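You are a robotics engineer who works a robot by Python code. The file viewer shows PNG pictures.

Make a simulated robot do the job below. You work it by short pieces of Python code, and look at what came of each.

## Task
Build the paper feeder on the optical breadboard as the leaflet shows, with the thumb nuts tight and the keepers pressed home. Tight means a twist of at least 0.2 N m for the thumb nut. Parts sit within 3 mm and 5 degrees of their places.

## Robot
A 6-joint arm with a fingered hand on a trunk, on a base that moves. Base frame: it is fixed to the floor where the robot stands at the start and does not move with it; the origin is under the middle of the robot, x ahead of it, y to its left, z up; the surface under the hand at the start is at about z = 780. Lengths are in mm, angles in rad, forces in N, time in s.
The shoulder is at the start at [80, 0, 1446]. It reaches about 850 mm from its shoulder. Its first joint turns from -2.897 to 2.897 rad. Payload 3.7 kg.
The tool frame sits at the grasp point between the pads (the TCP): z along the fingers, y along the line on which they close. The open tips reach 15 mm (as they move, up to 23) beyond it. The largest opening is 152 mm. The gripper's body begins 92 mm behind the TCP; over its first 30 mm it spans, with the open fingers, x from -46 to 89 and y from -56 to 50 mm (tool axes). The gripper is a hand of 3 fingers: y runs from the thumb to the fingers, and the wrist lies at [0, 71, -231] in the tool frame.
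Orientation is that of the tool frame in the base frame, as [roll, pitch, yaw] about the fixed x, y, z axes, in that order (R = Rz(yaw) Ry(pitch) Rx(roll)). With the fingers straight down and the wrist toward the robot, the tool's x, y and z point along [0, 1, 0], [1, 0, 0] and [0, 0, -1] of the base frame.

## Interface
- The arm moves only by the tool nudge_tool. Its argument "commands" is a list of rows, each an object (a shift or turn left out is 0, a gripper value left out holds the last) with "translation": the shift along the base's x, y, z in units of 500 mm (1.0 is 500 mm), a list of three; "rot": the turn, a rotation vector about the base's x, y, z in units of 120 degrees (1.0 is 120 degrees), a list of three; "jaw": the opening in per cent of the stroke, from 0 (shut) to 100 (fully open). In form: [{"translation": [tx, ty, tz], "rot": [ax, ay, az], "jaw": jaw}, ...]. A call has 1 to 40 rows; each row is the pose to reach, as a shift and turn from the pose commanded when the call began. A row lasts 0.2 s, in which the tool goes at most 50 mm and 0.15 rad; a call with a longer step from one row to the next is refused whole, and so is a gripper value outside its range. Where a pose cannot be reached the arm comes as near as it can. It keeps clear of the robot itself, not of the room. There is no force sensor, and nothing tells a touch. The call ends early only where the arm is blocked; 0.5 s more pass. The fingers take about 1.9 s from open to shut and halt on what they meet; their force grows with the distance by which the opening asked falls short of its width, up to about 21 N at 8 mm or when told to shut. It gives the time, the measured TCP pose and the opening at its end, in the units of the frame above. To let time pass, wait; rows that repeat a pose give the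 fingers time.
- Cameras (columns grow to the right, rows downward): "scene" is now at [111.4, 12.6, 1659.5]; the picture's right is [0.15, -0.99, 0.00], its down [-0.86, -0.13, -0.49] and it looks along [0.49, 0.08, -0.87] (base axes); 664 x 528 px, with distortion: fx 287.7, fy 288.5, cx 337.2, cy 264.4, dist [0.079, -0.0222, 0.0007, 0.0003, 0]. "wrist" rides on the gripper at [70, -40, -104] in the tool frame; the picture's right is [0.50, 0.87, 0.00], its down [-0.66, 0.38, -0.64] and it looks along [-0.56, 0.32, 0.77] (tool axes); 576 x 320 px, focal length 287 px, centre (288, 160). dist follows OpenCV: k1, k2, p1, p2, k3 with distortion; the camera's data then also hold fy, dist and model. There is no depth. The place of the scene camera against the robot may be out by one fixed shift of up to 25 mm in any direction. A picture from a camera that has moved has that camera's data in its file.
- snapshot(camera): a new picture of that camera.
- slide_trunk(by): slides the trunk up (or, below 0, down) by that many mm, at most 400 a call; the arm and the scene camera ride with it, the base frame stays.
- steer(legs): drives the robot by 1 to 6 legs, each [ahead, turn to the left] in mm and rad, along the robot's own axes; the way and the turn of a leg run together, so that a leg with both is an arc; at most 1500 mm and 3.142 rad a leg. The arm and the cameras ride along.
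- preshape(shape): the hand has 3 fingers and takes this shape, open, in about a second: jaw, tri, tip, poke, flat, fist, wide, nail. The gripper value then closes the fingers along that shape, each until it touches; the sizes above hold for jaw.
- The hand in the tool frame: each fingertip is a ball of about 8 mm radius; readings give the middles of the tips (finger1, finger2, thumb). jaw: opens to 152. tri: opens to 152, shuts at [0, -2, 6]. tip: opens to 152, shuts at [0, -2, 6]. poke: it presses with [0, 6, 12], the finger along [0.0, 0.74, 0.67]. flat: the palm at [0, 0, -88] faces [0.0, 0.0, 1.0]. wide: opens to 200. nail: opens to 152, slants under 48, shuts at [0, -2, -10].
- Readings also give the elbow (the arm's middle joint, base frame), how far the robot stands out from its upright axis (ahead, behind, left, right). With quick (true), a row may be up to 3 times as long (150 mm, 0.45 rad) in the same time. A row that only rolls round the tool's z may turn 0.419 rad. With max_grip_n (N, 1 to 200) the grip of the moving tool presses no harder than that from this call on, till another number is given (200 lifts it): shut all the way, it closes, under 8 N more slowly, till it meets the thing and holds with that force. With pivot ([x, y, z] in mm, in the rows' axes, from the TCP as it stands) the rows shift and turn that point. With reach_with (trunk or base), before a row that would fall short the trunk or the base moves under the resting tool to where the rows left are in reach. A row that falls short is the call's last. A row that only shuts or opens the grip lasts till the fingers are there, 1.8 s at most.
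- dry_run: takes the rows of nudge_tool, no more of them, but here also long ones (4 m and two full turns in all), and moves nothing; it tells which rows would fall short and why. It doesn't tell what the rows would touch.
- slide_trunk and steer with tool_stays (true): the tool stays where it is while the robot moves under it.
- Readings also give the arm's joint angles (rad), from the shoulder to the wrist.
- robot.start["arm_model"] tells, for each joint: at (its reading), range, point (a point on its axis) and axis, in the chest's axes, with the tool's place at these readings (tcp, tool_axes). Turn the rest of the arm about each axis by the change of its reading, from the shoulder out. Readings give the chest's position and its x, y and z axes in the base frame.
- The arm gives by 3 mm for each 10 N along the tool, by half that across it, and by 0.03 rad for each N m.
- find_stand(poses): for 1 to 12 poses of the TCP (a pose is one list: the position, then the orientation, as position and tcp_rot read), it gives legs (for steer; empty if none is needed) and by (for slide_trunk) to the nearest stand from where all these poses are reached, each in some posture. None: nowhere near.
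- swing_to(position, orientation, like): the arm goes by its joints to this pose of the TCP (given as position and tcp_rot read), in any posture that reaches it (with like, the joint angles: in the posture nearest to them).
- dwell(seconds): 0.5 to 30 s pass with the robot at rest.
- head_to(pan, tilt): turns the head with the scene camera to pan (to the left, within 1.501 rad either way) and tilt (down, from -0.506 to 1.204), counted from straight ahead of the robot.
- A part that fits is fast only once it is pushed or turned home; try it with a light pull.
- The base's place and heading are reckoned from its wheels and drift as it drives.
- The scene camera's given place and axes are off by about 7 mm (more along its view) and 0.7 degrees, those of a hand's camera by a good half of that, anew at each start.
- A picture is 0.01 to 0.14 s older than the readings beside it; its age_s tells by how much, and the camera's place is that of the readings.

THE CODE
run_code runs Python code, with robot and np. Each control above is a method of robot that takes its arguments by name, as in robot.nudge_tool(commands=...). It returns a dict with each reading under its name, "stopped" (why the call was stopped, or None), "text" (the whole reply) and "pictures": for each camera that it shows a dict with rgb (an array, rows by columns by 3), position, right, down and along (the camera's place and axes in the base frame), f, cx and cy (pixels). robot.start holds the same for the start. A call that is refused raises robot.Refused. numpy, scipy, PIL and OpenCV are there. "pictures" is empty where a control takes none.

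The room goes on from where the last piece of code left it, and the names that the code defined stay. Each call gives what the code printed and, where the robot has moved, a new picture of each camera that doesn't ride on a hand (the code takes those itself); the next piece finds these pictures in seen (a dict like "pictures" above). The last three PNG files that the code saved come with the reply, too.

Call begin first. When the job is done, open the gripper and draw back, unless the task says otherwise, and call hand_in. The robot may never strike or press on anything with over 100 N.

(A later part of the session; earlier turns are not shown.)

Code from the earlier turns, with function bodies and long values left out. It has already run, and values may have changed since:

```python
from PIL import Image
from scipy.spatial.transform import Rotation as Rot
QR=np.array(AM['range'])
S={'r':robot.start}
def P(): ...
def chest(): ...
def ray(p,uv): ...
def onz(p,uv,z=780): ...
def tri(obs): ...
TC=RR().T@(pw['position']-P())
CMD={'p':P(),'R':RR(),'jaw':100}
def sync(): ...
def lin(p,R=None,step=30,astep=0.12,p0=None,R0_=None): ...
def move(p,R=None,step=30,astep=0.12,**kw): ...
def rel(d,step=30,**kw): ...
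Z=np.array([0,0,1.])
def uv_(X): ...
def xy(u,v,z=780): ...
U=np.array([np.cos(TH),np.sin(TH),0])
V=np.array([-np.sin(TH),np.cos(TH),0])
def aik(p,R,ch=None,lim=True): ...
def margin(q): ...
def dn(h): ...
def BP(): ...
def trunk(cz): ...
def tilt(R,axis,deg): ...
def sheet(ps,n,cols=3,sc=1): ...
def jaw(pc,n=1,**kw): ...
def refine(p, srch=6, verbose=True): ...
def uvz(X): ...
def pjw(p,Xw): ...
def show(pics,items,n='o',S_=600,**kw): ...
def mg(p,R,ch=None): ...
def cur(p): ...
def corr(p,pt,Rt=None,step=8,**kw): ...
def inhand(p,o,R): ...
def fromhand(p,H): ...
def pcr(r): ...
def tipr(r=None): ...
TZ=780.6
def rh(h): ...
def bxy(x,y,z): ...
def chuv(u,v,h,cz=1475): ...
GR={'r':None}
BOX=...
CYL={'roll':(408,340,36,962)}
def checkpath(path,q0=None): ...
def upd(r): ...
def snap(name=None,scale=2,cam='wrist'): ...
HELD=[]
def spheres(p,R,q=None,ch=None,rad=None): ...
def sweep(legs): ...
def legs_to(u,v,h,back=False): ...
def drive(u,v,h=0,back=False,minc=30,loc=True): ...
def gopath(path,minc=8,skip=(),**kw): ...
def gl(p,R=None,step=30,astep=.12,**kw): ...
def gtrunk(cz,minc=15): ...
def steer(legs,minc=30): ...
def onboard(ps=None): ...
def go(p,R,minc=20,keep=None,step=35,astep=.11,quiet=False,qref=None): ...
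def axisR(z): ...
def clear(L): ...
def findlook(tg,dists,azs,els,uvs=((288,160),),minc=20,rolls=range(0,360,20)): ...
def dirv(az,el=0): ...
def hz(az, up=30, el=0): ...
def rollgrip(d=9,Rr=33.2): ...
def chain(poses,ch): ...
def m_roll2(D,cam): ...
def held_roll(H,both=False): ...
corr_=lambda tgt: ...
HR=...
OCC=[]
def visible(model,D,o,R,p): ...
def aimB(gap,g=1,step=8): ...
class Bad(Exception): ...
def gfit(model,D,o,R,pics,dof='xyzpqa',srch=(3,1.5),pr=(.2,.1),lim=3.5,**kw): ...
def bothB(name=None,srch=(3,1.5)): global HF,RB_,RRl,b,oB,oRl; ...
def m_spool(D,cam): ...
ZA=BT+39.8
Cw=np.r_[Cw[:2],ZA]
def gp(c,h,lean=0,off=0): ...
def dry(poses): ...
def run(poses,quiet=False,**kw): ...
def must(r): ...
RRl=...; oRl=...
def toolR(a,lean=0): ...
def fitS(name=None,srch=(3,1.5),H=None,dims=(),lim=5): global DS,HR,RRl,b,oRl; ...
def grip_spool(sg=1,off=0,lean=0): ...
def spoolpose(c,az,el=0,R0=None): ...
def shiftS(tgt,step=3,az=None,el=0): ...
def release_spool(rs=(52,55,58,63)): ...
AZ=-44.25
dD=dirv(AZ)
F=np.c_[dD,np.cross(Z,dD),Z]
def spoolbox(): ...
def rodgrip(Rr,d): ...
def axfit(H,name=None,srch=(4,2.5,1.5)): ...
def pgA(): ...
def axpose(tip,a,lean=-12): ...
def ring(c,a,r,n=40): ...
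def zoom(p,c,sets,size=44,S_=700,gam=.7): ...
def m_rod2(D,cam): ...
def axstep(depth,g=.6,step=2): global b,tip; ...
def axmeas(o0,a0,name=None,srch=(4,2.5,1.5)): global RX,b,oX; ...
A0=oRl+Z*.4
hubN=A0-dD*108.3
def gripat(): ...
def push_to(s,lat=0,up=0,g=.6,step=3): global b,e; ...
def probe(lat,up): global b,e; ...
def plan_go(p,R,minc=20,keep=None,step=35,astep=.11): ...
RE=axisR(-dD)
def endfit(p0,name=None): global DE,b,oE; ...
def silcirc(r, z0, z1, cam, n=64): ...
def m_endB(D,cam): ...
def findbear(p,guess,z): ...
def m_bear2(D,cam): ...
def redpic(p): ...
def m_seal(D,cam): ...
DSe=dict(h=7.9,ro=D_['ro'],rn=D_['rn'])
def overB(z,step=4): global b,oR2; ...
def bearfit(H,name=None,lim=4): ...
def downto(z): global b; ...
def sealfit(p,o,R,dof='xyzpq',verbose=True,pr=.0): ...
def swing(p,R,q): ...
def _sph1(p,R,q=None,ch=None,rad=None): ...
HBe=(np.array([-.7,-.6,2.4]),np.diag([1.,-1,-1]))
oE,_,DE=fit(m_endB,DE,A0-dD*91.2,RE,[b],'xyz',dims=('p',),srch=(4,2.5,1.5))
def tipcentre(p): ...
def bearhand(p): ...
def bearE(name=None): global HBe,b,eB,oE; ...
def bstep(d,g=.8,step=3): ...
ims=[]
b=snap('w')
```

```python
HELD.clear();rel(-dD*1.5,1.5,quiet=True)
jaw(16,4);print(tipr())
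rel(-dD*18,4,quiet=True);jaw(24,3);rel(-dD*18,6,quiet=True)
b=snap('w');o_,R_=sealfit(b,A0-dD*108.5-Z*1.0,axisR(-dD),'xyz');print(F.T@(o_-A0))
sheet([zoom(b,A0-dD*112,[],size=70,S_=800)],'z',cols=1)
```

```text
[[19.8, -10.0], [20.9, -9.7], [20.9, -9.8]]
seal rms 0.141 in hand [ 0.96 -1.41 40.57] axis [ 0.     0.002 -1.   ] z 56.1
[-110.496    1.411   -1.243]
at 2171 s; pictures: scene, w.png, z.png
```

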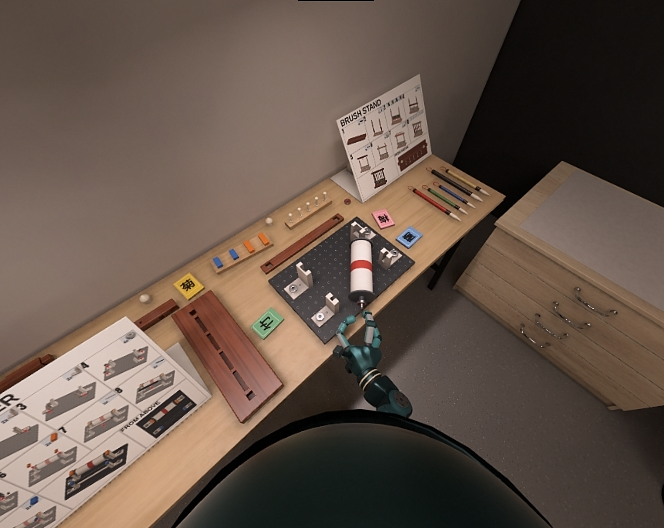

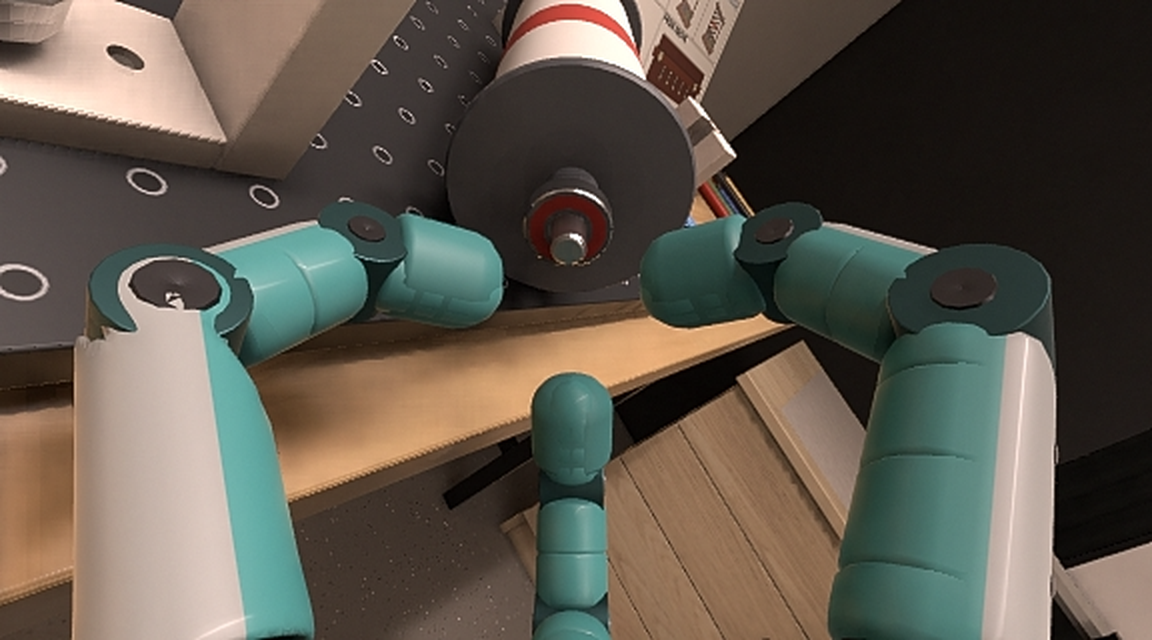

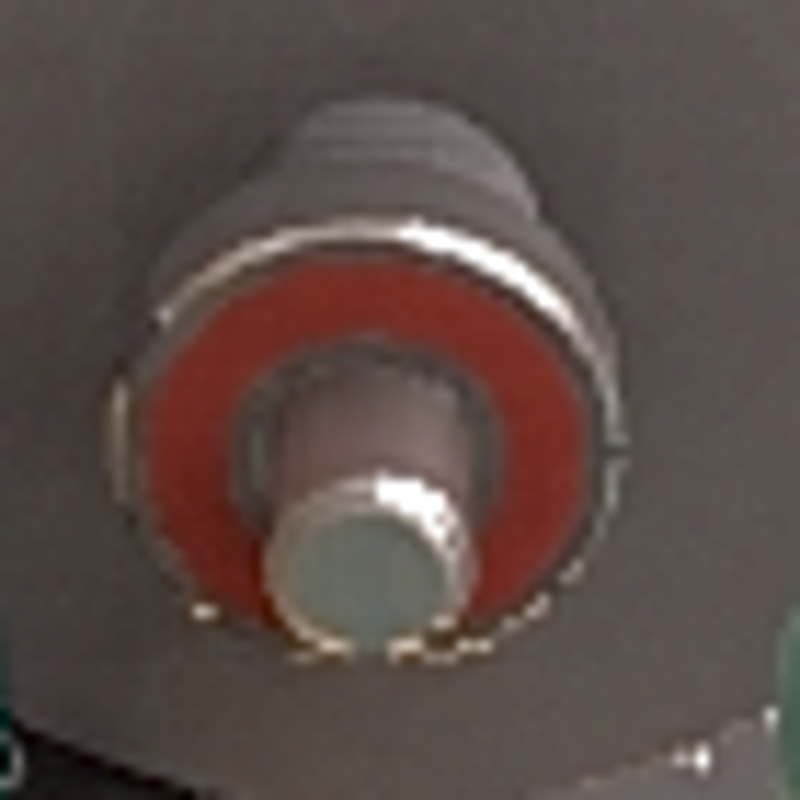

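```python
rc,cR=rollgrip(13);print(rc,cR)
def turnpath(c0,c1,az0,daz,L,n=36,H=None,off=0):
    out=[];h=cR-np.array([off,0,0]) if H is None else H
    for t in np.linspace(0,1,n):
        Rt=toolR(dirv(az0+daz*t),-L*np.sin(np.pi*t)**.7);out.append((c0*(1-t)+c1*t-Rt@h,Rt))
    return out
cUp=oRl+Z*100
bu,bv=uv_(BP())
for fw in(0,30,60):
  for cz in(1420,1395,1370):
    ch=chuv(bu+fw*.72,bv-fw*.69,-43.4,cz);o_=[]
    for L in(20,30,40):
        tp=turnpath(cUp,cUp,AZ,-180,L,19);pa=[(tp[0][0]-Z*100,tp[0][1])]+tp+[(tp[-1][0]-Z*100,tp[-1][1])]
        c=chain(pa,ch);o_.append(round(c[0],2) if c else None)
    print(fw,cz,o_)
```

```text
52.12702434118666 [  0.    -13.032  -7.   ]
0 1420 [None, None, None]
0 1395 [None, None, None]
0 1370 [None, None, None]
30 1420 [None, None, None]
30 1395 [None, None, None]
30 1370 [None, None, None]
60 1420 [None, None, np.float64(0.0)]
60 1395 [None, None, None]
60 1370 [None, None, None]
at 2171 s; pictures: none, as the robot has not moved
```

```python
for fw,cz,dz in((30,1420,90),(30,1380,90),(0,1400,90)):
    ch=chuv(bu+fw*.72,bv-fw*.69,-43.4,cz);print(fw,cz)
    for L in(-15,0,15,30,45,60,75):
        row=[]
        for daz in range(0,-181,-20):
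            Rt=toolR(dirv(AZ+daz),-L);b_=aik(oRl+Z*dz-Rt@cR,Rt,ch,lim=False);b_=[q for q in b_ if q[5]<0]
            if b_: q=b_[0];j=int(np.argmin(np.minimum(q-QR[:,0],QR[:,1]-q)+np.array([0,0,9,0,0,0,0])));row.append('%5.2f(%d)'%(margin(q),j))
            else: row.append('   --   ')
        print('  ',L,' '.join(row))
```

```text
30 1420
   -15  0.33(5)    --       --       --       --       --       --       --       --     0.10(3)
   0  0.33(5)  0.21(5)    --       --       --       --       --       --     0.19(5)  0.25(5)
   15  0.33(5)  0.21(5)  0.10(5)  0.02(5) -0.03(5) -0.04(5) -0.01(5)  0.05(5)  0.15(5)  0.26(5)
   30  0.36(5)  0.26(5)  0.16(5)  0.08(5)  0.04(5)  0.03(5)  0.05(5)  0.11(5)  0.20(5)  0.30(5)
   45  0.44(5)  0.34(5)  0.28(5)  0.25(5)  0.24(5)  0.24(5)  0.24(5)  0.26(5)  0.30(5)  0.38(5)
   60    --     0.45(5)  0.43(5)  0.48(5)  0.54(5)  0.55(5)  0.51(5)  0.46(5)  0.43(5)  0.40(3)
   75    --     0.24(3)  0.60(5)  0.74(5)  0.91(5)  0.91(3)  0.84(5)  0.67(5)  0.57(5)    --   
30 1380
   -15  0.23(5)  0.13(3)    --       --       --       --       --       --       --     0.15(5)
   0  0.21(5)  0.08(5) -0.00(5)    --       --       --       --     0.00(5)  0.02(5)  0.13(5)
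   15  0.20(5)  0.08(5) -0.03(5) -0.13(5) -0.18(5) -0.20(5) -0.16(5) -0.09(5)  0.01(5)  0.13(5)
   30  0.22(5)  0.12(5)  0.02(5) -0.05(5) -0.10(5) -0.11(5) -0.08(5) -0.02(5)  0.06(5)  0.16(5)
   45  0.27(5)  0.19(5)  0.14(5)  0.11(5)  0.10(5)  0.09(5)  0.10(5)  0.12(5)  0.16(5)  0.22(5)
   60  0.32(3)  0.29(5)  0.30(5)  0.34(5)  0.39(5)  0.41(5)  0.37(5)  0.32(5)  0.29(5)  0.32(5)
   75    --     0.41(5)  0.46(5)  0.61(5)  0.76(5)  0.77(3)  0.70(5)  0.53(5)  0.42(5)  0.19(3)
0 1400
   -15  0.26(3)    --       --       --       --       --       --       --       --       --   
   0  0.36(5)  0.10(3)    --       --       --       --       --       --       --     0.32(5)
   15  0.36(5)  0.25(5)  0.16(5)  0.09(5)  0.05(5)  0.04(5)  0.07(5)  0.12(5)  0.20(5)  0.31(5)
   30  0.41(5)  0.28(5)  0.18(5)  0.09(5)  0.04(5)  0.03(5)  0.06(5)  0.13(5)  0.23(5)  0.34(5)
   45  0.25(3)  0.36(5)  0.28(5)  0.24(5)  0.22(5)  0.22(5)  0.23(5)  0.25(5)  0.31(5)  0.42(5)
   60    --     0.48(5)  0.43(5)  0.46(5)  0.50(5)  0.51(5)  0.48(5)  0.44(5)  0.44(5)  0.08(3)
   75    --       --     0.60(5)  0.72(5)  0.86(5)  0.90(5)  0.79(5)  0.65(5)  0.51(3)    --
at 2171 s; pictures: none, as the robot has not moved
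```

```python
must(gl(CMD['p']-dD*35,None,15,minc=0,skip=('axle',)))
CYL['axle']=(*uv_(hubN-dD*10),16,852)
must(go(oRl+Z*135-dD*40,toolR(dD,-10),20))
r=upd(robot.preshape(shape='jaw'));CMD['jaw']=100;sync();GR['z']=6;GR['r']=None
jaw(pcr(64),3,max_grip_n=200)
must(steer([[30,0]]))
b=onboard([snap('w')]);fitS(dims=('ga',))
Rg=toolR(dD)
for cz in(1420,1405,1390,1375): ch=chest();ch=(np.r_[ch[0][:2],cz],ch[1]);print(cz,mg(oRl+dD*15-Rg@cR,Rg,ch),mg(oRl+Z*100-Rg@cR,Rg,ch),mg(oRl-dD*20-toolR(-dD)@cR,toolR(-dD),ch))
```

```text
t2172 uvz [ 338.1 -315.4  834.9] h -134.4 w 35.2 m 0.58 cz 1390  
t2179 uvz [ 443.2 -419.3  971.6] h 45.6 w 35.2 m 0.09 cz 1390  
board shift [ 0.1 -0.1  0. ] -0.07 rings [64] med 0.05
spool [ 473.44 -444.76  836.89] az -44.33 el 0.26 inhand [-10.8 -21.5 131.3] lag [ 0.  -0.  -1.1] {'ga': 0.6}
1420 -9 0.3 -9
1405 -9 0.26 0.25
1390 0.06 0.21 0.39
1375 0.27 0.18 0.35
at 2183 s; pictures: scene, w.png
```

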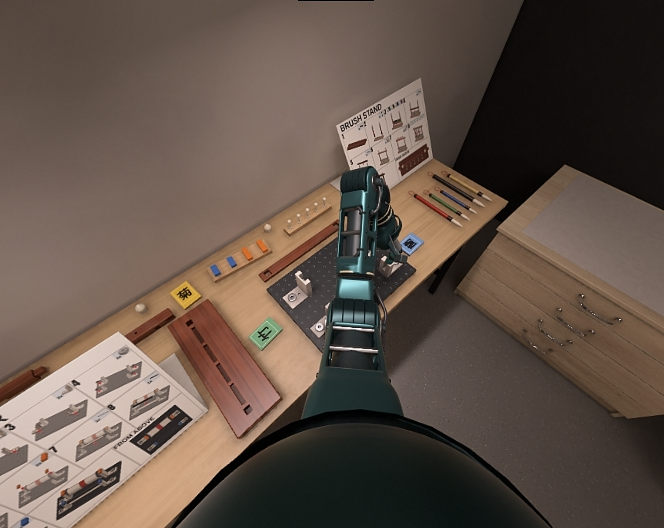

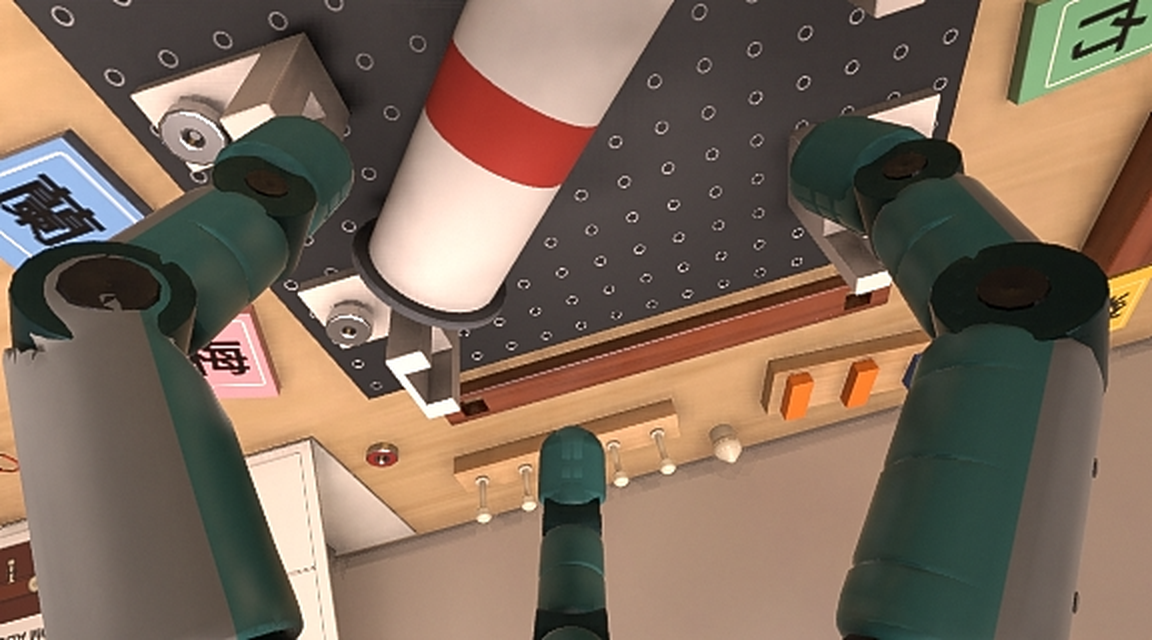

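```python
must(gtrunk(1376))
for k in list(CYL):
    if k.startswith('sp') or k=='axle': del CYL[k]
def grip_spool(sg=1,off=0,lean=0,rs=(57,54,51,48,46)):
    Rg=toolR(sg*RRl[:,2],lean);pg=lambda:oRl+Rg[:,0]*off-Rg@cR
    move(pg()+Z*45,Rg,15,quiet=True);fitS();move(CMD['p']+pg()+Z*14-cur(b)[0],None,6,quiet=True);fitS();corr(b,pg(),Rg,4,quiet=True)
    for r_ in rs: jaw(pcr(r_),2)
    print(tipr());fitS()
grip_spool(1,-12)
rel(-dD*3+Z*6,2,quiet=True);fitS(H=HR);rel(-dD*3+Z*14,4,quiet=True);fitS(H=HR)
upd(robot.dwell(seconds=3));fitS('w',H=HR);print(tipr())
```

```text
t2184 uvz [ 463.5 -436.9  957.7] h 45.7 w 112.0 m 0.09 cz 1378  
spool [ 473.07 -444.62  837.41] az -44.3 el 0.28 inhand [ 14.1 -13.5  36.7] lag [ 1.4 -1.  -0.8] {}
spool [ 473.06 -444.63  837.43] az -44.3 el 0.22 inhand [ 10.1 -12.6   6.7] lag [-0.2  0.1 -1.1] {}
[[43.5, 6.1], [43.8, 6.0], [51.0, 6.3]]
spool [ 473.56 -446.14  836.68] az -44.56 el 0.82 inhand [ 11.  -13.6  -7. ] lag [-0.1 -0.3 -1.9] {}
spool [ 468.96 -444.79  841.63] az -44.43 el 0.82 inhand [ 12.6 -14.6  -7.6] lag [-0.6 -1.5 -3.5] {}
spool [ 466.98 -442.01  857.52] az -44.47 el 0.92 inhand [ 12.6 -14.6  -7.5] lag [-0.5 -0.7 -1.5] {}
spool [ 467.06 -442.23  857.43] az -44.45 el 0.9 inhand [ 12.6 -14.6  -7.5] lag [-0.4 -1.  -1.6] {}
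[[43.5, 6.1], [43.8, 6.0], [51.0, 6.3]]
at 2199 s; pictures: scene, w.png
```

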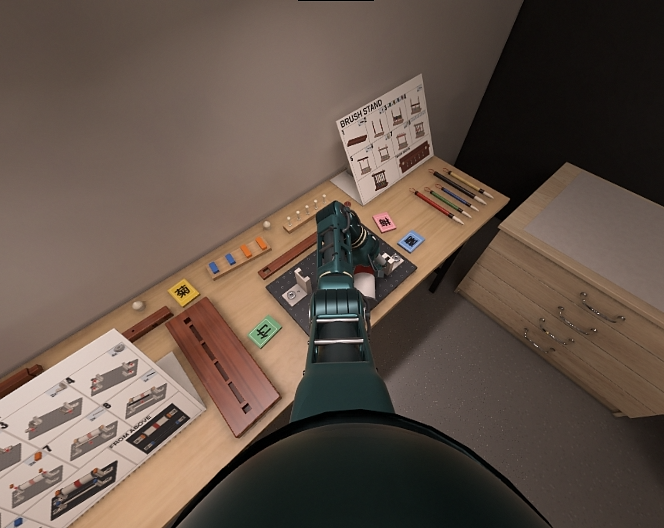

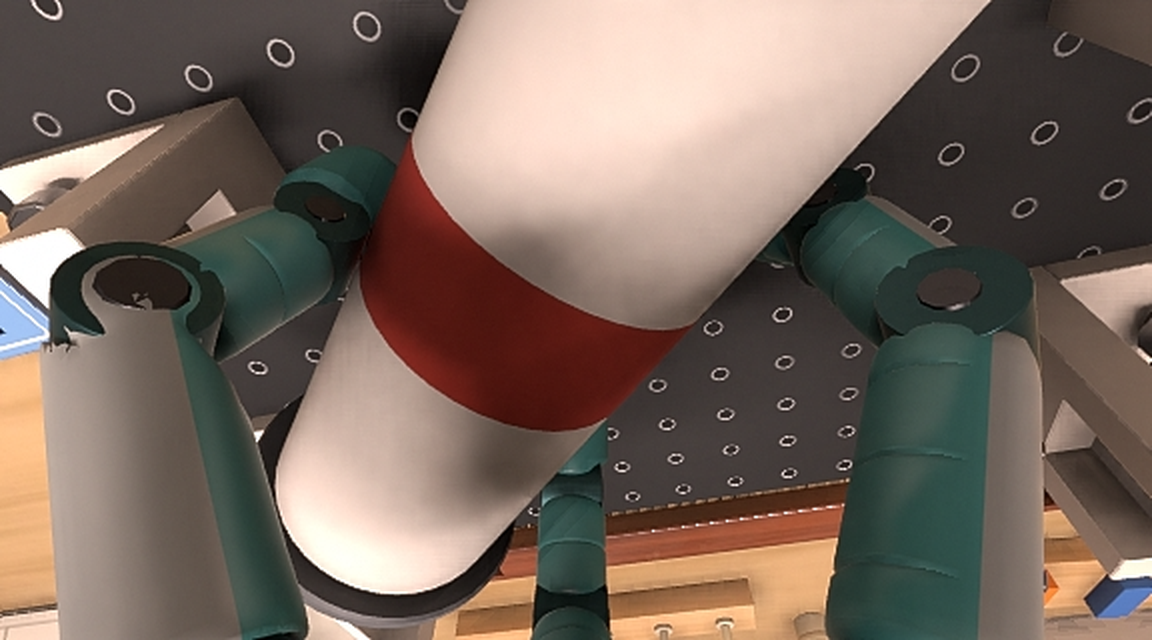

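```python
def held_spool(H,sg=1):
    HELD[:]=[(H[0]+H[1]@[0,0,z],34) for z in(-70,-35,0,35,70)]+[(H[0]+H[1]@np.array([34*np.cos(a),34*np.sin(a),s*92]),7) for a in np.arange(8)*np.pi/4 for s in(1,-1)]+[(H[0]+H[1]@[0,0,s*z],r) for s in(1,-1) for z,r in((110,13),(123,6))]
def sp_pose(c,az,L=0,el=0):
    a=dirv(az,el);ah=HR[1][:,2];sg=-np.sign(ah[0]);Rt=toolR(a*sg,-L);Rt=Rot.from_rotvec(np.cross(Rt@ah,a)).as_matrix()@Rt;return c-Rt@HR[0],Rt
held_spool(HR)
c=xy(468,-432,ZA+62);move(*sp_pose(c,AZ,0,-.3),8,quiet=True)
trunk(1422);fitS(H=HR)
c=oRl.copy()
path=[sp_pose(c,AZ,L,-.3) for L in np.arange(4,41,4)]+[sp_pose(c,AZ-d,40+14*np.sin(np.pi*d/180)**.6,-.3) for d in np.arange(4,181,4)]+[sp_pose(c,AZ-180,L,-.3) for L in np.arange(36,-1,-4)]
cc=chain(path,chest());print(cc and cc[0],checkpath(path)[:2]);print(np.array(cc[1])[::6].round(2))
```

```text
t2202 uvz [ 488.2 -430.9  937.4] h 45.9 w 78.6 m 0.27 cz 1421  
spool [ 467.36 -433.17  944.39] az -44.42 el -0.63 inhand [ 12.4 -14.6  -7.4] lag [-1.8 -0.4 -0.7] {}
0.13736441461392057 ({'wR': 31, 'wL': 53, 'nL': 43, 'nR': 33}, 0.0)
[[-0.04  0.64  0.    1.08 -0.64 -1.74 -1.63]
 [ 0.16  0.66  0.    1.08 -0.21 -1.72 -1.76]
 [ 0.31  0.64  0.    1.04  0.09 -1.7  -1.66]
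 [ 0.35  0.47  0.    1.31  0.18 -1.74 -1.26]
 [ 0.33  0.3   0.    1.56  0.18 -1.72 -0.81]
 [ 0.22  0.19  0.    1.71  0.09 -1.67 -0.3 ]
 [ 0.07  0.17  0.    1.74 -0.05 -1.68  0.24]
 [-0.05  0.25  0.    1.64 -0.14 -1.74  0.76]
 [-0.1   0.39  0.    1.46 -0.13 -1.79  1.22]
 [-0.06  0.52  0.    1.28 -0.   -1.79  1.63]
 [ 0.16  0.54  0.    1.3   0.44 -1.86  1.54]]
at 2202 s; pictures: scene
```

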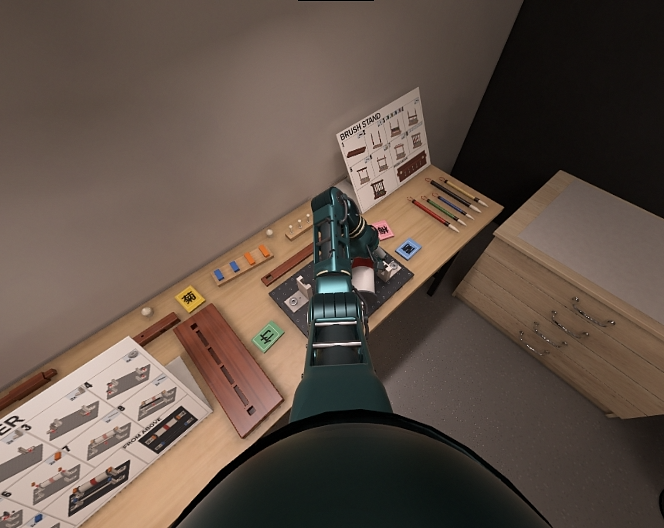

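```python
run(path[:10]);fitS(H=HR)
assert abs(RRl[2,2])<.04
run(path[10:55]);fitS(H=HR)
run(path[55:]);fitS('w',H=HR);print(tipr())
```

```text
t2204 uvz [ 486.9 -430.6  946.9] h 45.8 w 78.1 m 0.34 cz 1421  
spool [ 465.01 -433.29  942.84] az -44.26 el 0.05 inhand [ 12.8 -15.2  -7.5] lag [-1.7 -0.1 -1.2] {}
t2214 uvz [ 446.3 -437.1  947.4] h -134.2 w 78.1 m 0.22 cz 1421  
spool [ 466.61 -434.    942.79] az 135.07 el 1.56 inhand [ 13.6 -15.6  -7.1] lag [-2.  -0.3 -0.6] {}
t2217 uvz [ 448.3 -435.5  936.7] h -134.2 w 78.1 m 0.14 cz 1421  
spool [ 467.99 -433.25  943.42] az 136.14 el 2.85 inhand [ 13.3 -15.5  -6.3] lag [-0.7  0.   0.2] {}
[[42.4, 5.5], [42.3, 6.1], [52.1, 5.4]]
at 2217 s; pictures: scene, w.png
```

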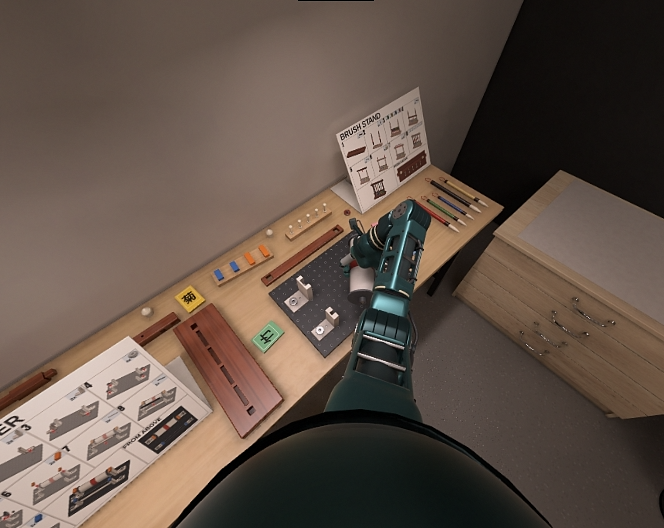

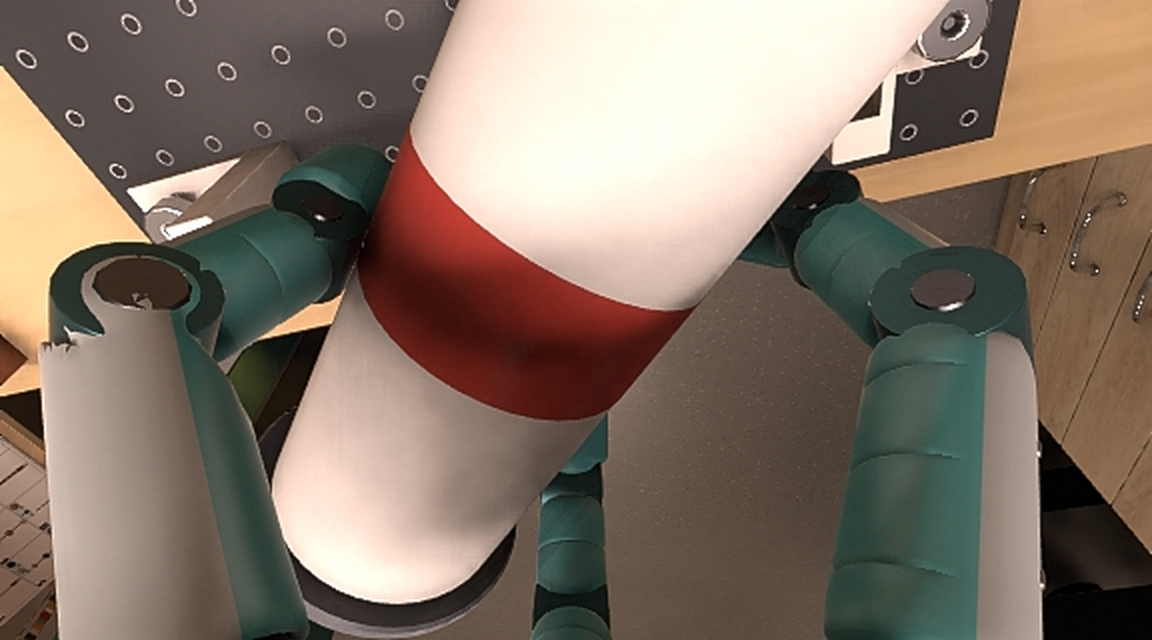

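```python
held_spool(HR)
c=Cw-dD*138;c[2]=oRl[2];move(*sp_pose(c,AZ+180,0,-.8),8,quiet=True)
trunk(1385);fitS(H=HR)
c=Cw-dD*138+Z*8;path=lin(*sp_pose(c,AZ+180,0,-.5),8);print(checkpath(path)[:2],mg(*path[-1]))
must(gopath(path,2,skip=('board','table')));fitS(H=HR)
shiftS(Cw-dD*132+Z*2,2,AZ+180,-.3);fitS('w',H=HR);print(F.T@(oRl-Cw))
```

```text
t2219 uvz [ 430.4 -426.5  901.6] h -135.0 w 78.1 m 0.12 cz 1386  
spool [ 449.88 -423.46  907.77] az 135.46 el -0.44 inhand [ 13.2 -15.5  -6.3] lag [-0.6  1.1 -1. ] {}
({'table': 24, 'board': 6, 'wR': 8, 'nL': 22, 'nR': 17}, 0.0) 0.29
t2221 uvz [ 431.1 -425.2  836.1] h -134.6 w 78.0 m 0.29 cz 1387  
spool [ 449.83 -422.61  844.69] az 135.9 el -0.71 inhand [ 13.3 -15.5  -6.2] lag [-1.5  0.8 -1.8] {}
spool [ 455.6  -427.35  841.15] az 135.93 el -0.31 inhand [ 13.3 -15.5  -6.2] lag [-1.6  1.  -0.9] {}
[-132.221    0.162    2.748]
at 2222 s; pictures: scene, w.png
```

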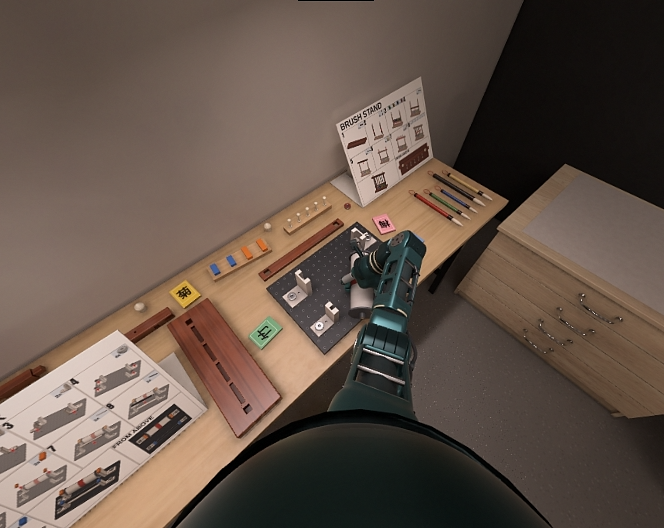

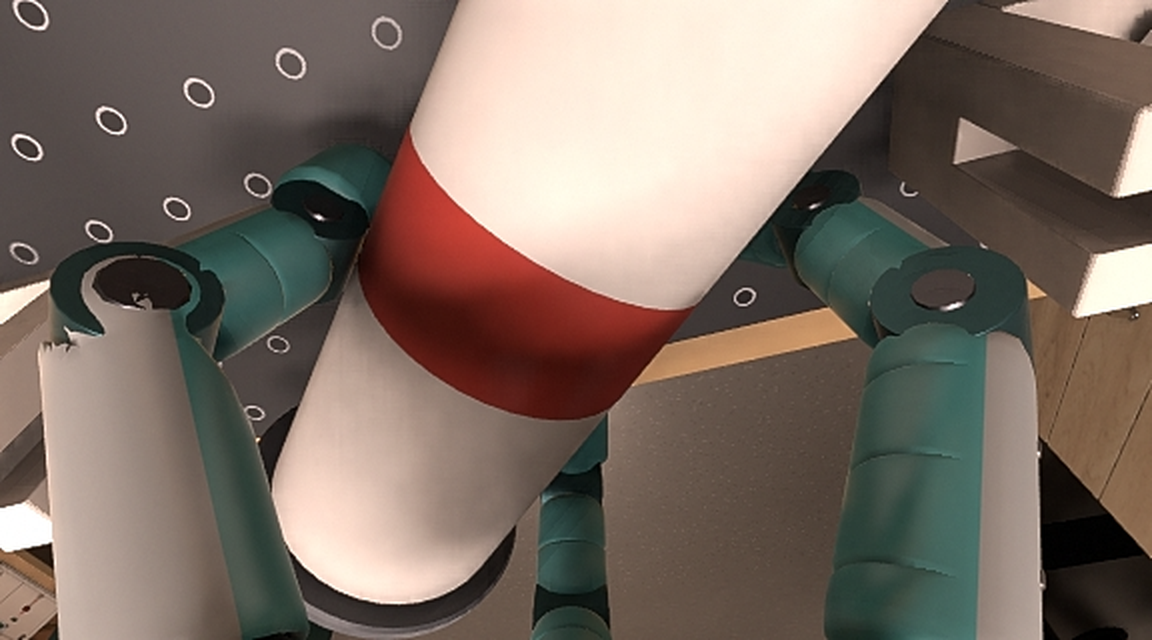

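```python
for s in(127,123,119.5,117,115.5):
    shiftS(Cw-dD*s+Z*2.2,1.5);fitS(H=HR,dims=('ga',));lag=F.T@(cur(b)[0]-CMD['p']);print(s,(F.T@(oRl-Cw)).round(1),lag.round(1))
    if lag[0]<-3.8: break
```

```text
spool [ 459.11 -430.42  840.51] az 135.97 el -0.24 inhand [ 13.3 -15.5  -6.2] lag [-1.7  1.7 -1. ] {'ga': 0.9}
127 [-127.6    0.4    2.1] [-2.4  0.  -1. ]
spool [ 462.84 -434.    840.25] az 135.93 el -0.41 inhand [ 13.3 -15.5  -6.2] lag [-0.9  1.6 -1.4] {'ga': 1.0}
123 [-122.4    0.5    1.9] [-1.8  0.5 -1.4]
spool [ 463.61 -436.46  840.62] az 136.02 el -0.21 inhand [ 13.2 -15.5  -6.1] lag [-1.9  1.5 -1.3] {'ga': 0.8}
119.5 [-120.1   -0.8    2.2] [-2.4 -0.3 -1.3]
spool [ 466.86 -438.33  839.99] az 135.94 el -0.32 inhand [ 13.2 -15.5  -6.2] lag [-1.4  1.2 -1.9] {'ga': 1.0}
117 [-116.5    0.2    1.6] [-1.9 -0.1 -1.9]
spool [ 466.44 -438.98  841.17] az 135.99 el -0.16 inhand [ 13.2 -15.5  -6.1] lag [-2.4  1.4 -1.3] {'ga': 1.0}
115.5 [-116.3   -0.6    2.8] [-2.7 -0.7 -1.3]
at 2226 s; pictures: scene
```

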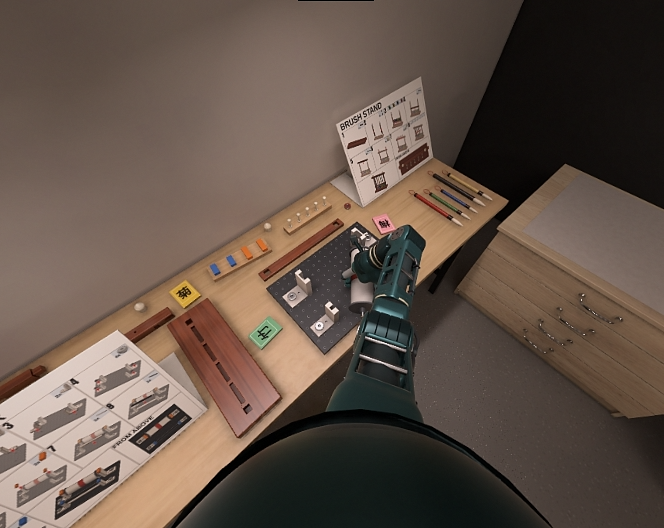

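```python
shiftS(np.r_[oRl[:2],ZA-1.4],1.5,AZ+180,0);fitS(H=HR)
release_spool((50,53,56,60))
rel([0,0,25],5,quiet=True);rel([0,0,55],15,quiet=True);fitS('w',dims=('ga',));print(F.T@(oRl-Cw))
spoolbox()
must(go(oRl+dD*55+Z*120,toolR(-dD,0),15));b=refine(snap('z'),verbose=False)
```

```text
spool [ 467.35 -439.25  838.4 ] az 135.5 el -0.14 inhand [ 13.2 -15.5  -6.3] lag [-1.5  1.2 -0.2] {}
spool [ 467.11 -439.22  837.38] az 135.61 el 0.15 inhand [ 13.  -15.5  -6.4] lag [-1.5  1.1 -1.3] {}
spool [ 466.96 -439.14  837.04] az 135.58 el 0.22 inhand [  7.  -15.3  73.6] lag [-1.6  0.6 -1.4] {'ga': 1.6}
[-115.858   -0.357   -1.365]
t2234 uvz [ 506.4 -477.6  956.2] h -134.0 w 102.2 m 0.23 cz 1387
at 2234 s; pictures: scene, w.png, z.png
```

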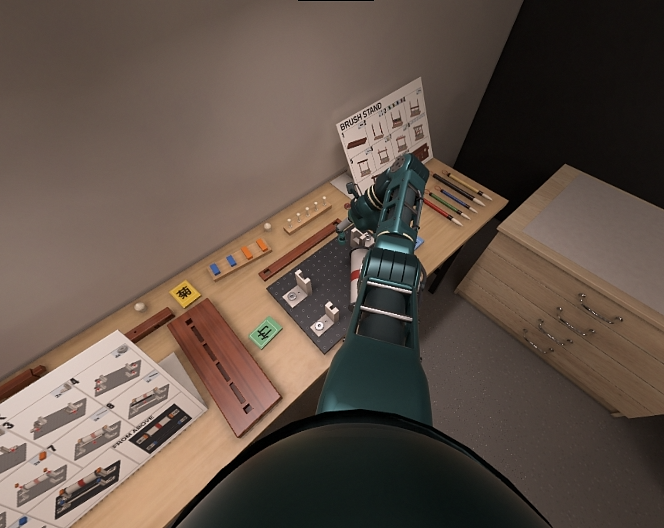

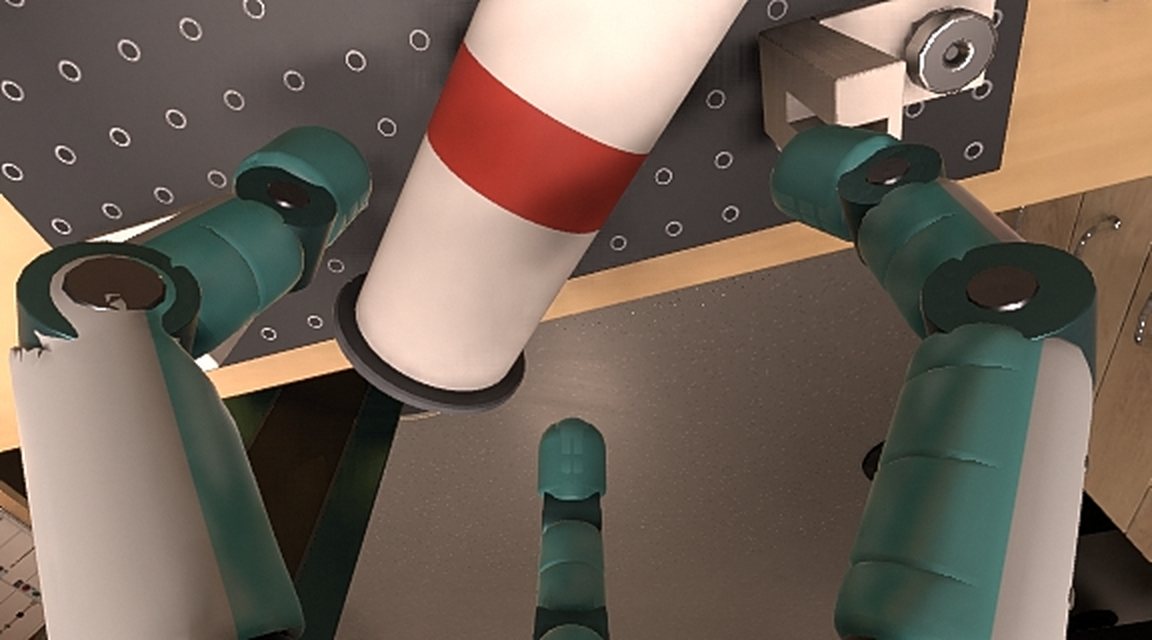

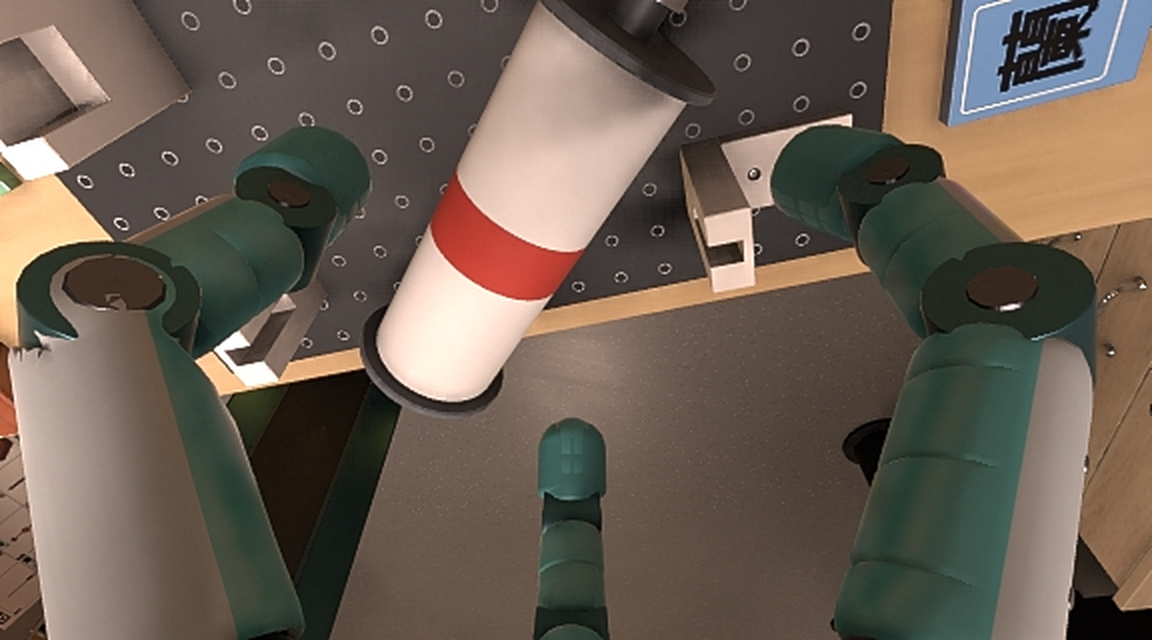

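```python
CYL['axle']=(*uv_(oRl-dD*112),16,852)
jaw(pcr(30))
must(go(bxy(470,0,1010),rh(-135),25))
must(gtrunk(1440))
legs=legs_to(110,-520,0);print(legs,sweep(legs))
must(drive(110,-520,0))
s=snap(cam='scene');print(uvz(P()))
c=pjw(s,np.array([xy(745,-643,TZ)]))[0];print(c)
Image.fromarray(s['rgb'][int(c[1])-130:int(c[1])+70,int(c[0])-80:int(c[0])+120]).resize((1000,1000),Image.BICUBIC).save('z.png')
```

```text
t2238 uvz [ 438.4 -333.1 1009. ] h -178.2 w 43.5 m 0.14 cz 1387  
t2240 uvz [ 438.3 -331.2 1061.1] h -178.0 w 43.5 m 0.13 cz 1436  
[[0, -0.7857488468534601], [505.6597097453055, 0], [0, 1.5422469401391679]] {}
{}  loc: inl 88 / 206 vspan -972.0 12.0 shift [-7.4 -3. ] turn -0.22
base [ 103. -514.] -1.6
[ 571.545 -525.606 1062.2  ]
[374.017 273.522]
at 2249 s; pictures: scene, z.png
```

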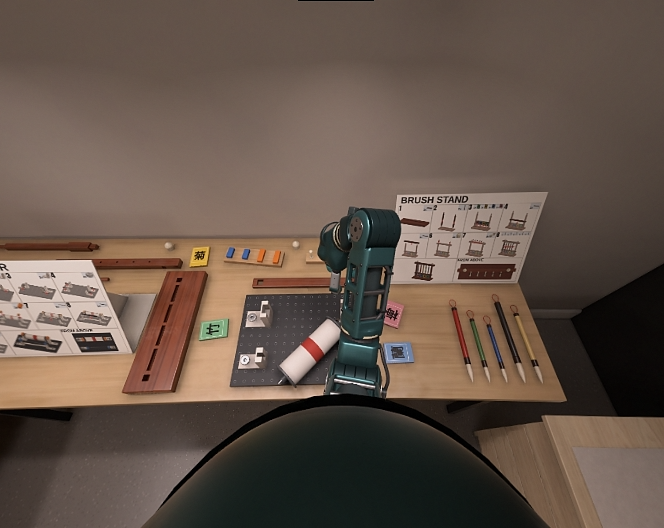

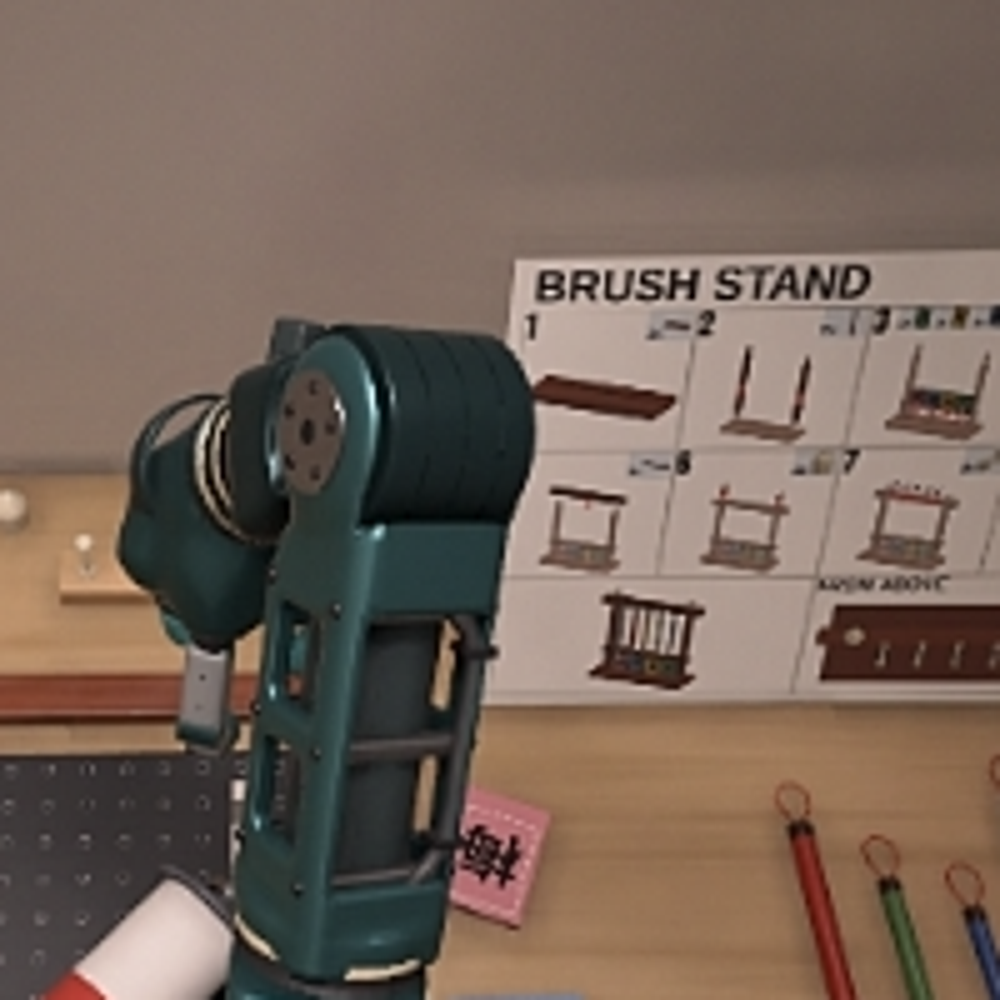

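```python
jaw(100,4)
tg=xy(760,-660,830);LV=[]
if findlook(tg,(300,340),(165,180),(40,50),uvs=((288,130),),minc=30): LV.append(snap('w'))
if findlook(tg,(300,340),(110,125),(40,50),uvs=((288,130),),minc=30): LV.append(snap('z'))
```

```text
t2255 uvz [ 648.1 -650.4  946.7] h -117.4 w 150.6 m 0.79 cz 1437  
(300, 180, 50, 20, (288, 130), 40)
t2259 uvz [ 690.5 -576.2  949.8] h -108.6 w 150.6 m 0.99 cz 1437  
(300, 125, 50, 300, (288, 130), 46)
at 2259 s; pictures: scene, w.png, z.png
```

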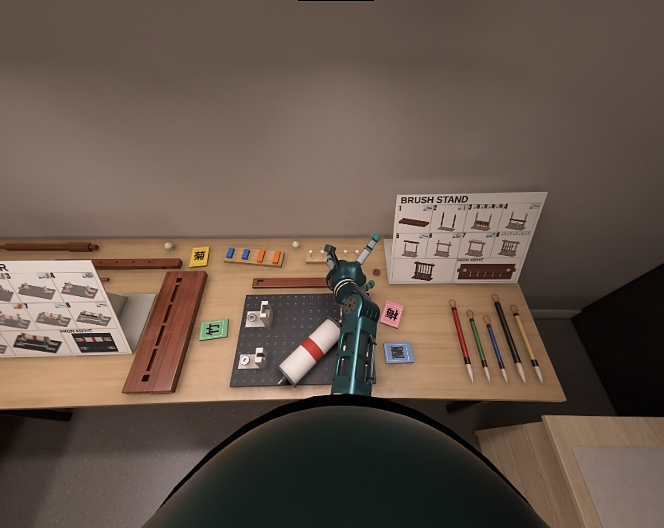

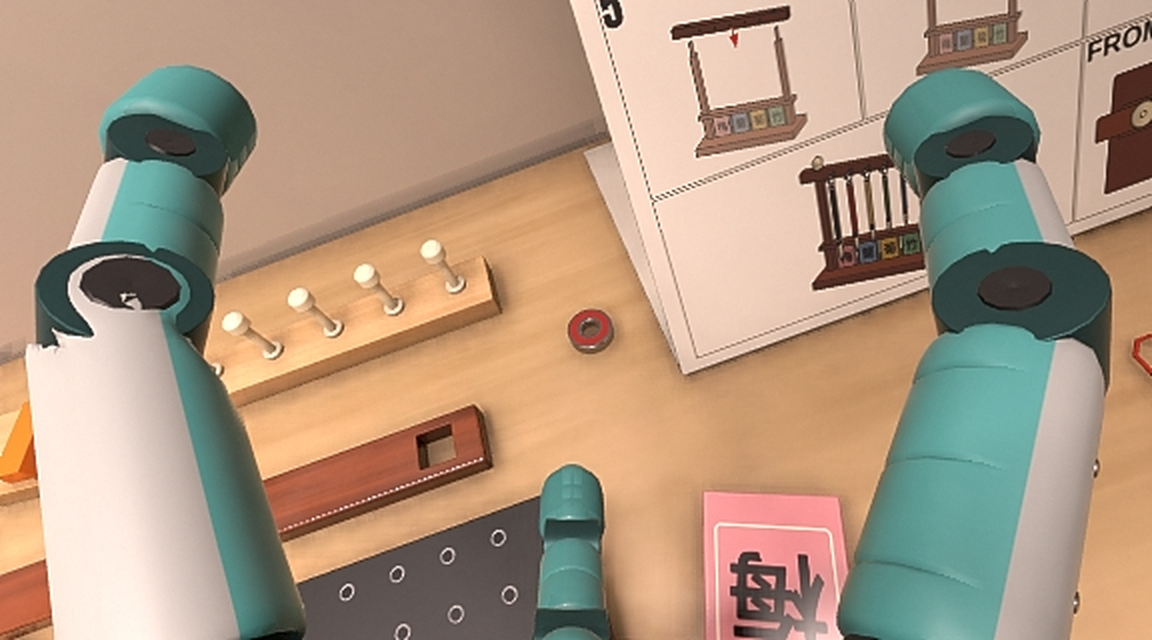

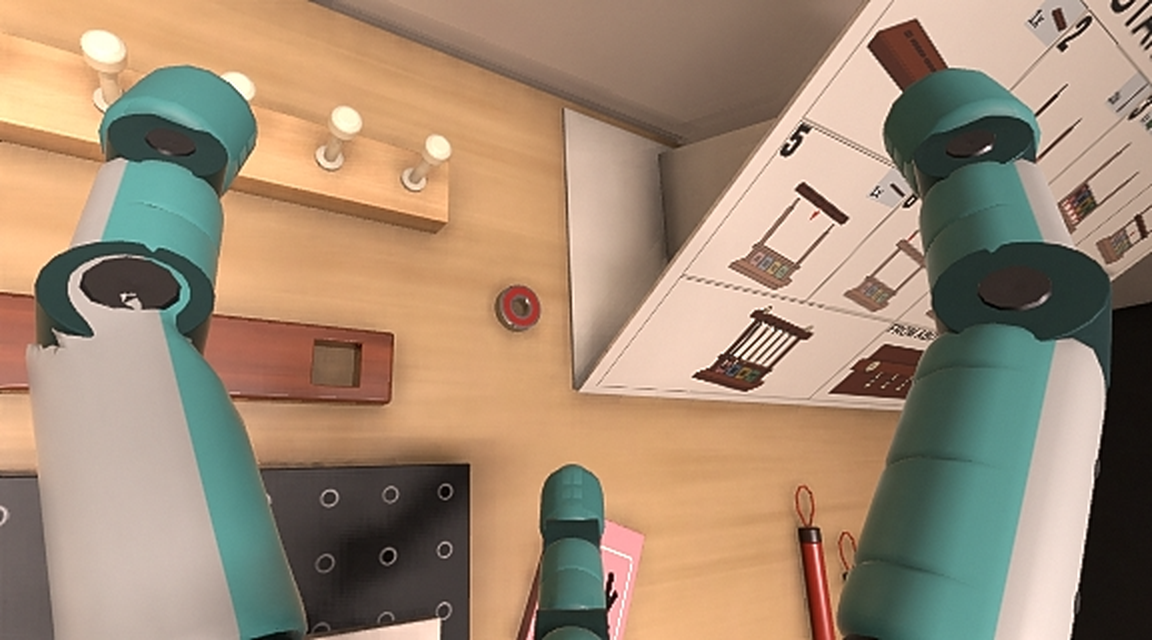

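```python
onboard(LV)
def t2(a,b_): X,e=tri([(LV[0],(np.array(a)+.5)/2-.5),(LV[1],(np.array(b_)+.5)/2-.5)]);print(uvz(X).round(1),e);return X
oR1=t2((590,327),(520,305))
L0=t2((686,374),(580,391));Lb=t2((585,153),(565,108));L1=t2((652,199),(683,276))
pinT=t2((432,250),(437,147));pinT2=t2((366,274),(345,120));blk=t2((492,296),(445,222));bar=t2((484,452),(390,400));bar2=t2((477,405),(393,333))
for p,uv in((LV[0],(569,0)),(LV[1],(868,0))): print(uvz(L0+ray(p,(np.array(uv)+.5)/2-.5)))
n0=np.cross(L0-LV[0]['position'],ray(LV[0],np.array([284.2,0])));n1=np.cross(L0-LV[1]['position'],ray(LV[1],np.array([433.8,0])));eL=np.cross(n0,n1);eL/=np.linalg.norm(eL)*np.sign(eL[2]);print('edge dir',eL@U,eL@V,eL[2],uvz(L0+eL*302))
print(uvz(onz(LV[1],np.array([447,205]),TZ)))
```

```text
board shift [-4.7 -3.1 -0. ] 0.03 rings [6, 5] med 0.02
[ 750.  -647.9  786.4] [array([ 0. , -0.1]), array([-0.1,  0.1])]
[ 703.  -687.3  785.5] [array([ 0. , -0.4]), array([-0.2,  0.3])]
[ 895.3 -686.   782.1] [array([-0. , -0.5]), array([-0.3,  0.4])]
[ 748.7 -694.4  869.4] [array([ 0. , -0.1]), array([-0.1,  0.1])]
[ 803.7 -579.7  833.5] [array([ 0. , -0.3]), array([-0.2,  0.3])]
[ 804.5 -539.5  832.6] [array([ 0. , -0.1]), array([-0.1,  0.1])]
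[ 786.4 -599.   797. ] [array([-0.1,  0.7]), array([ 0.5, -0.6])]
[ 693.2 -575.9  795.5] [array([-0.3,  1.4]), array([ 0.9, -1.3])]
[ 724.6 -576.2  790.7] [array([ 0. , -0.2]), array([-0.2,  0.2])]
[ 703.875 -687.408  785.013]
[ 703.624 -687.999  785.175]
edge dir 0.4939652865469988 0.01574672438891926 0.8693390226819229 [ 852.175 -682.526 1048.017]
[  704.294 -1043.61    780.6  ]
at 2259 s; pictures: none, as the robot has not moved
```

```python
_clear0=clear;BOX.pop('brushleaf',None);L0m=L0.copy();eL2=-V.copy();eL2=eL2-eL*(eL@eL2);eL2/=np.linalg.norm(eL2)
BOX['leafbase']=(700,897,-1110,-685,785);BOX['leafstrut']=(860,897,-1040,-745,1040)
BOX['pinblock']=(784,825,-601,-400,799);BOX['pins']=(796,812,-588,-412,837);BOX['barD']=(691,726,-577,-225,796)
def clear(L):
    o=_clear0(L);C=np.array([c for c,_ in L]);rd=np.array([r for _,r in L],float);d=C-L0m;x=np.clip(d@eL2,0,422);y=np.clip(d@eL,0,302)
    o['brushleaf']=round(float((np.linalg.norm(d-x[:,None]*eL2-y[:,None]*eL,axis=1)-rd).min()));return o
oR1=np.r_[oR1[:2],TZ]
def cl_at(p,R,rad,z): 
    GR['z']=z;c=clear(spheres(p,R,rad=rad));GR['z']=6;return {k:v for k,v in c.items() if v<22 and k!='table'}
for tgt in((750,-648),(735,-620),(740,-625),(730,-628),(745,-618)):
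    best=sorted([(min(list(cl_at(xy(*tgt,TZ-1.5),dn(h),27,-10).values())+[22]),h) for h in range(-180,-60,4)],reverse=True)[:2];print(tgt,best,cl_at(xy(*tgt,TZ-1.5),dn(best[0][1]),27,-10))
for ln in(15,20,25):
    Rd=tilt(dn(-100),dn(-100)[:,0],-ln);tipT=np.array([0,-6.5,6.]);pd=oR1+Z*(7.9+6.5)-Rd@tipT;print(ln,Rd[:,2]@V,cl_at(pd,Rd,7,6))
```

```text
(750, -648) [(-10, -72), (-10, -76)] {'barD': 11, 'leafbase': 2, 'brushleaf': -10}
(735, -620) [(12, -108), (10, -104)] {'board': 12, 'barD': 13, 'pinblock': 21, 'leafbase': 20, 'brushleaf': 19}
(740, -625) [(15, -104), (15, -108)] {'barD': 15, 'pinblock': 21, 'leafbase': 18, 'brushleaf': 15}
(730, -628) [(9, -108), (7, -112)] {'board': 16, 'barD': 9, 'leafbase': 13, 'brushleaf': 10}
(745, -618) [(17, -100), (16, -104)] {'barD': 17, 'pinblock': 19, 'brushleaf': 20}
15 -0.25488700224417876 {'leafbase': 20, 'brushleaf': 16}
20 -0.3368240888334652 {'pinblock': 21, 'leafbase': 21, 'brushleaf': 18}
25 -0.4161977407267835 {'pinblock': 19, 'brushleaf': 19}
at 2259 s; pictures: none, as the robot has not moved
```

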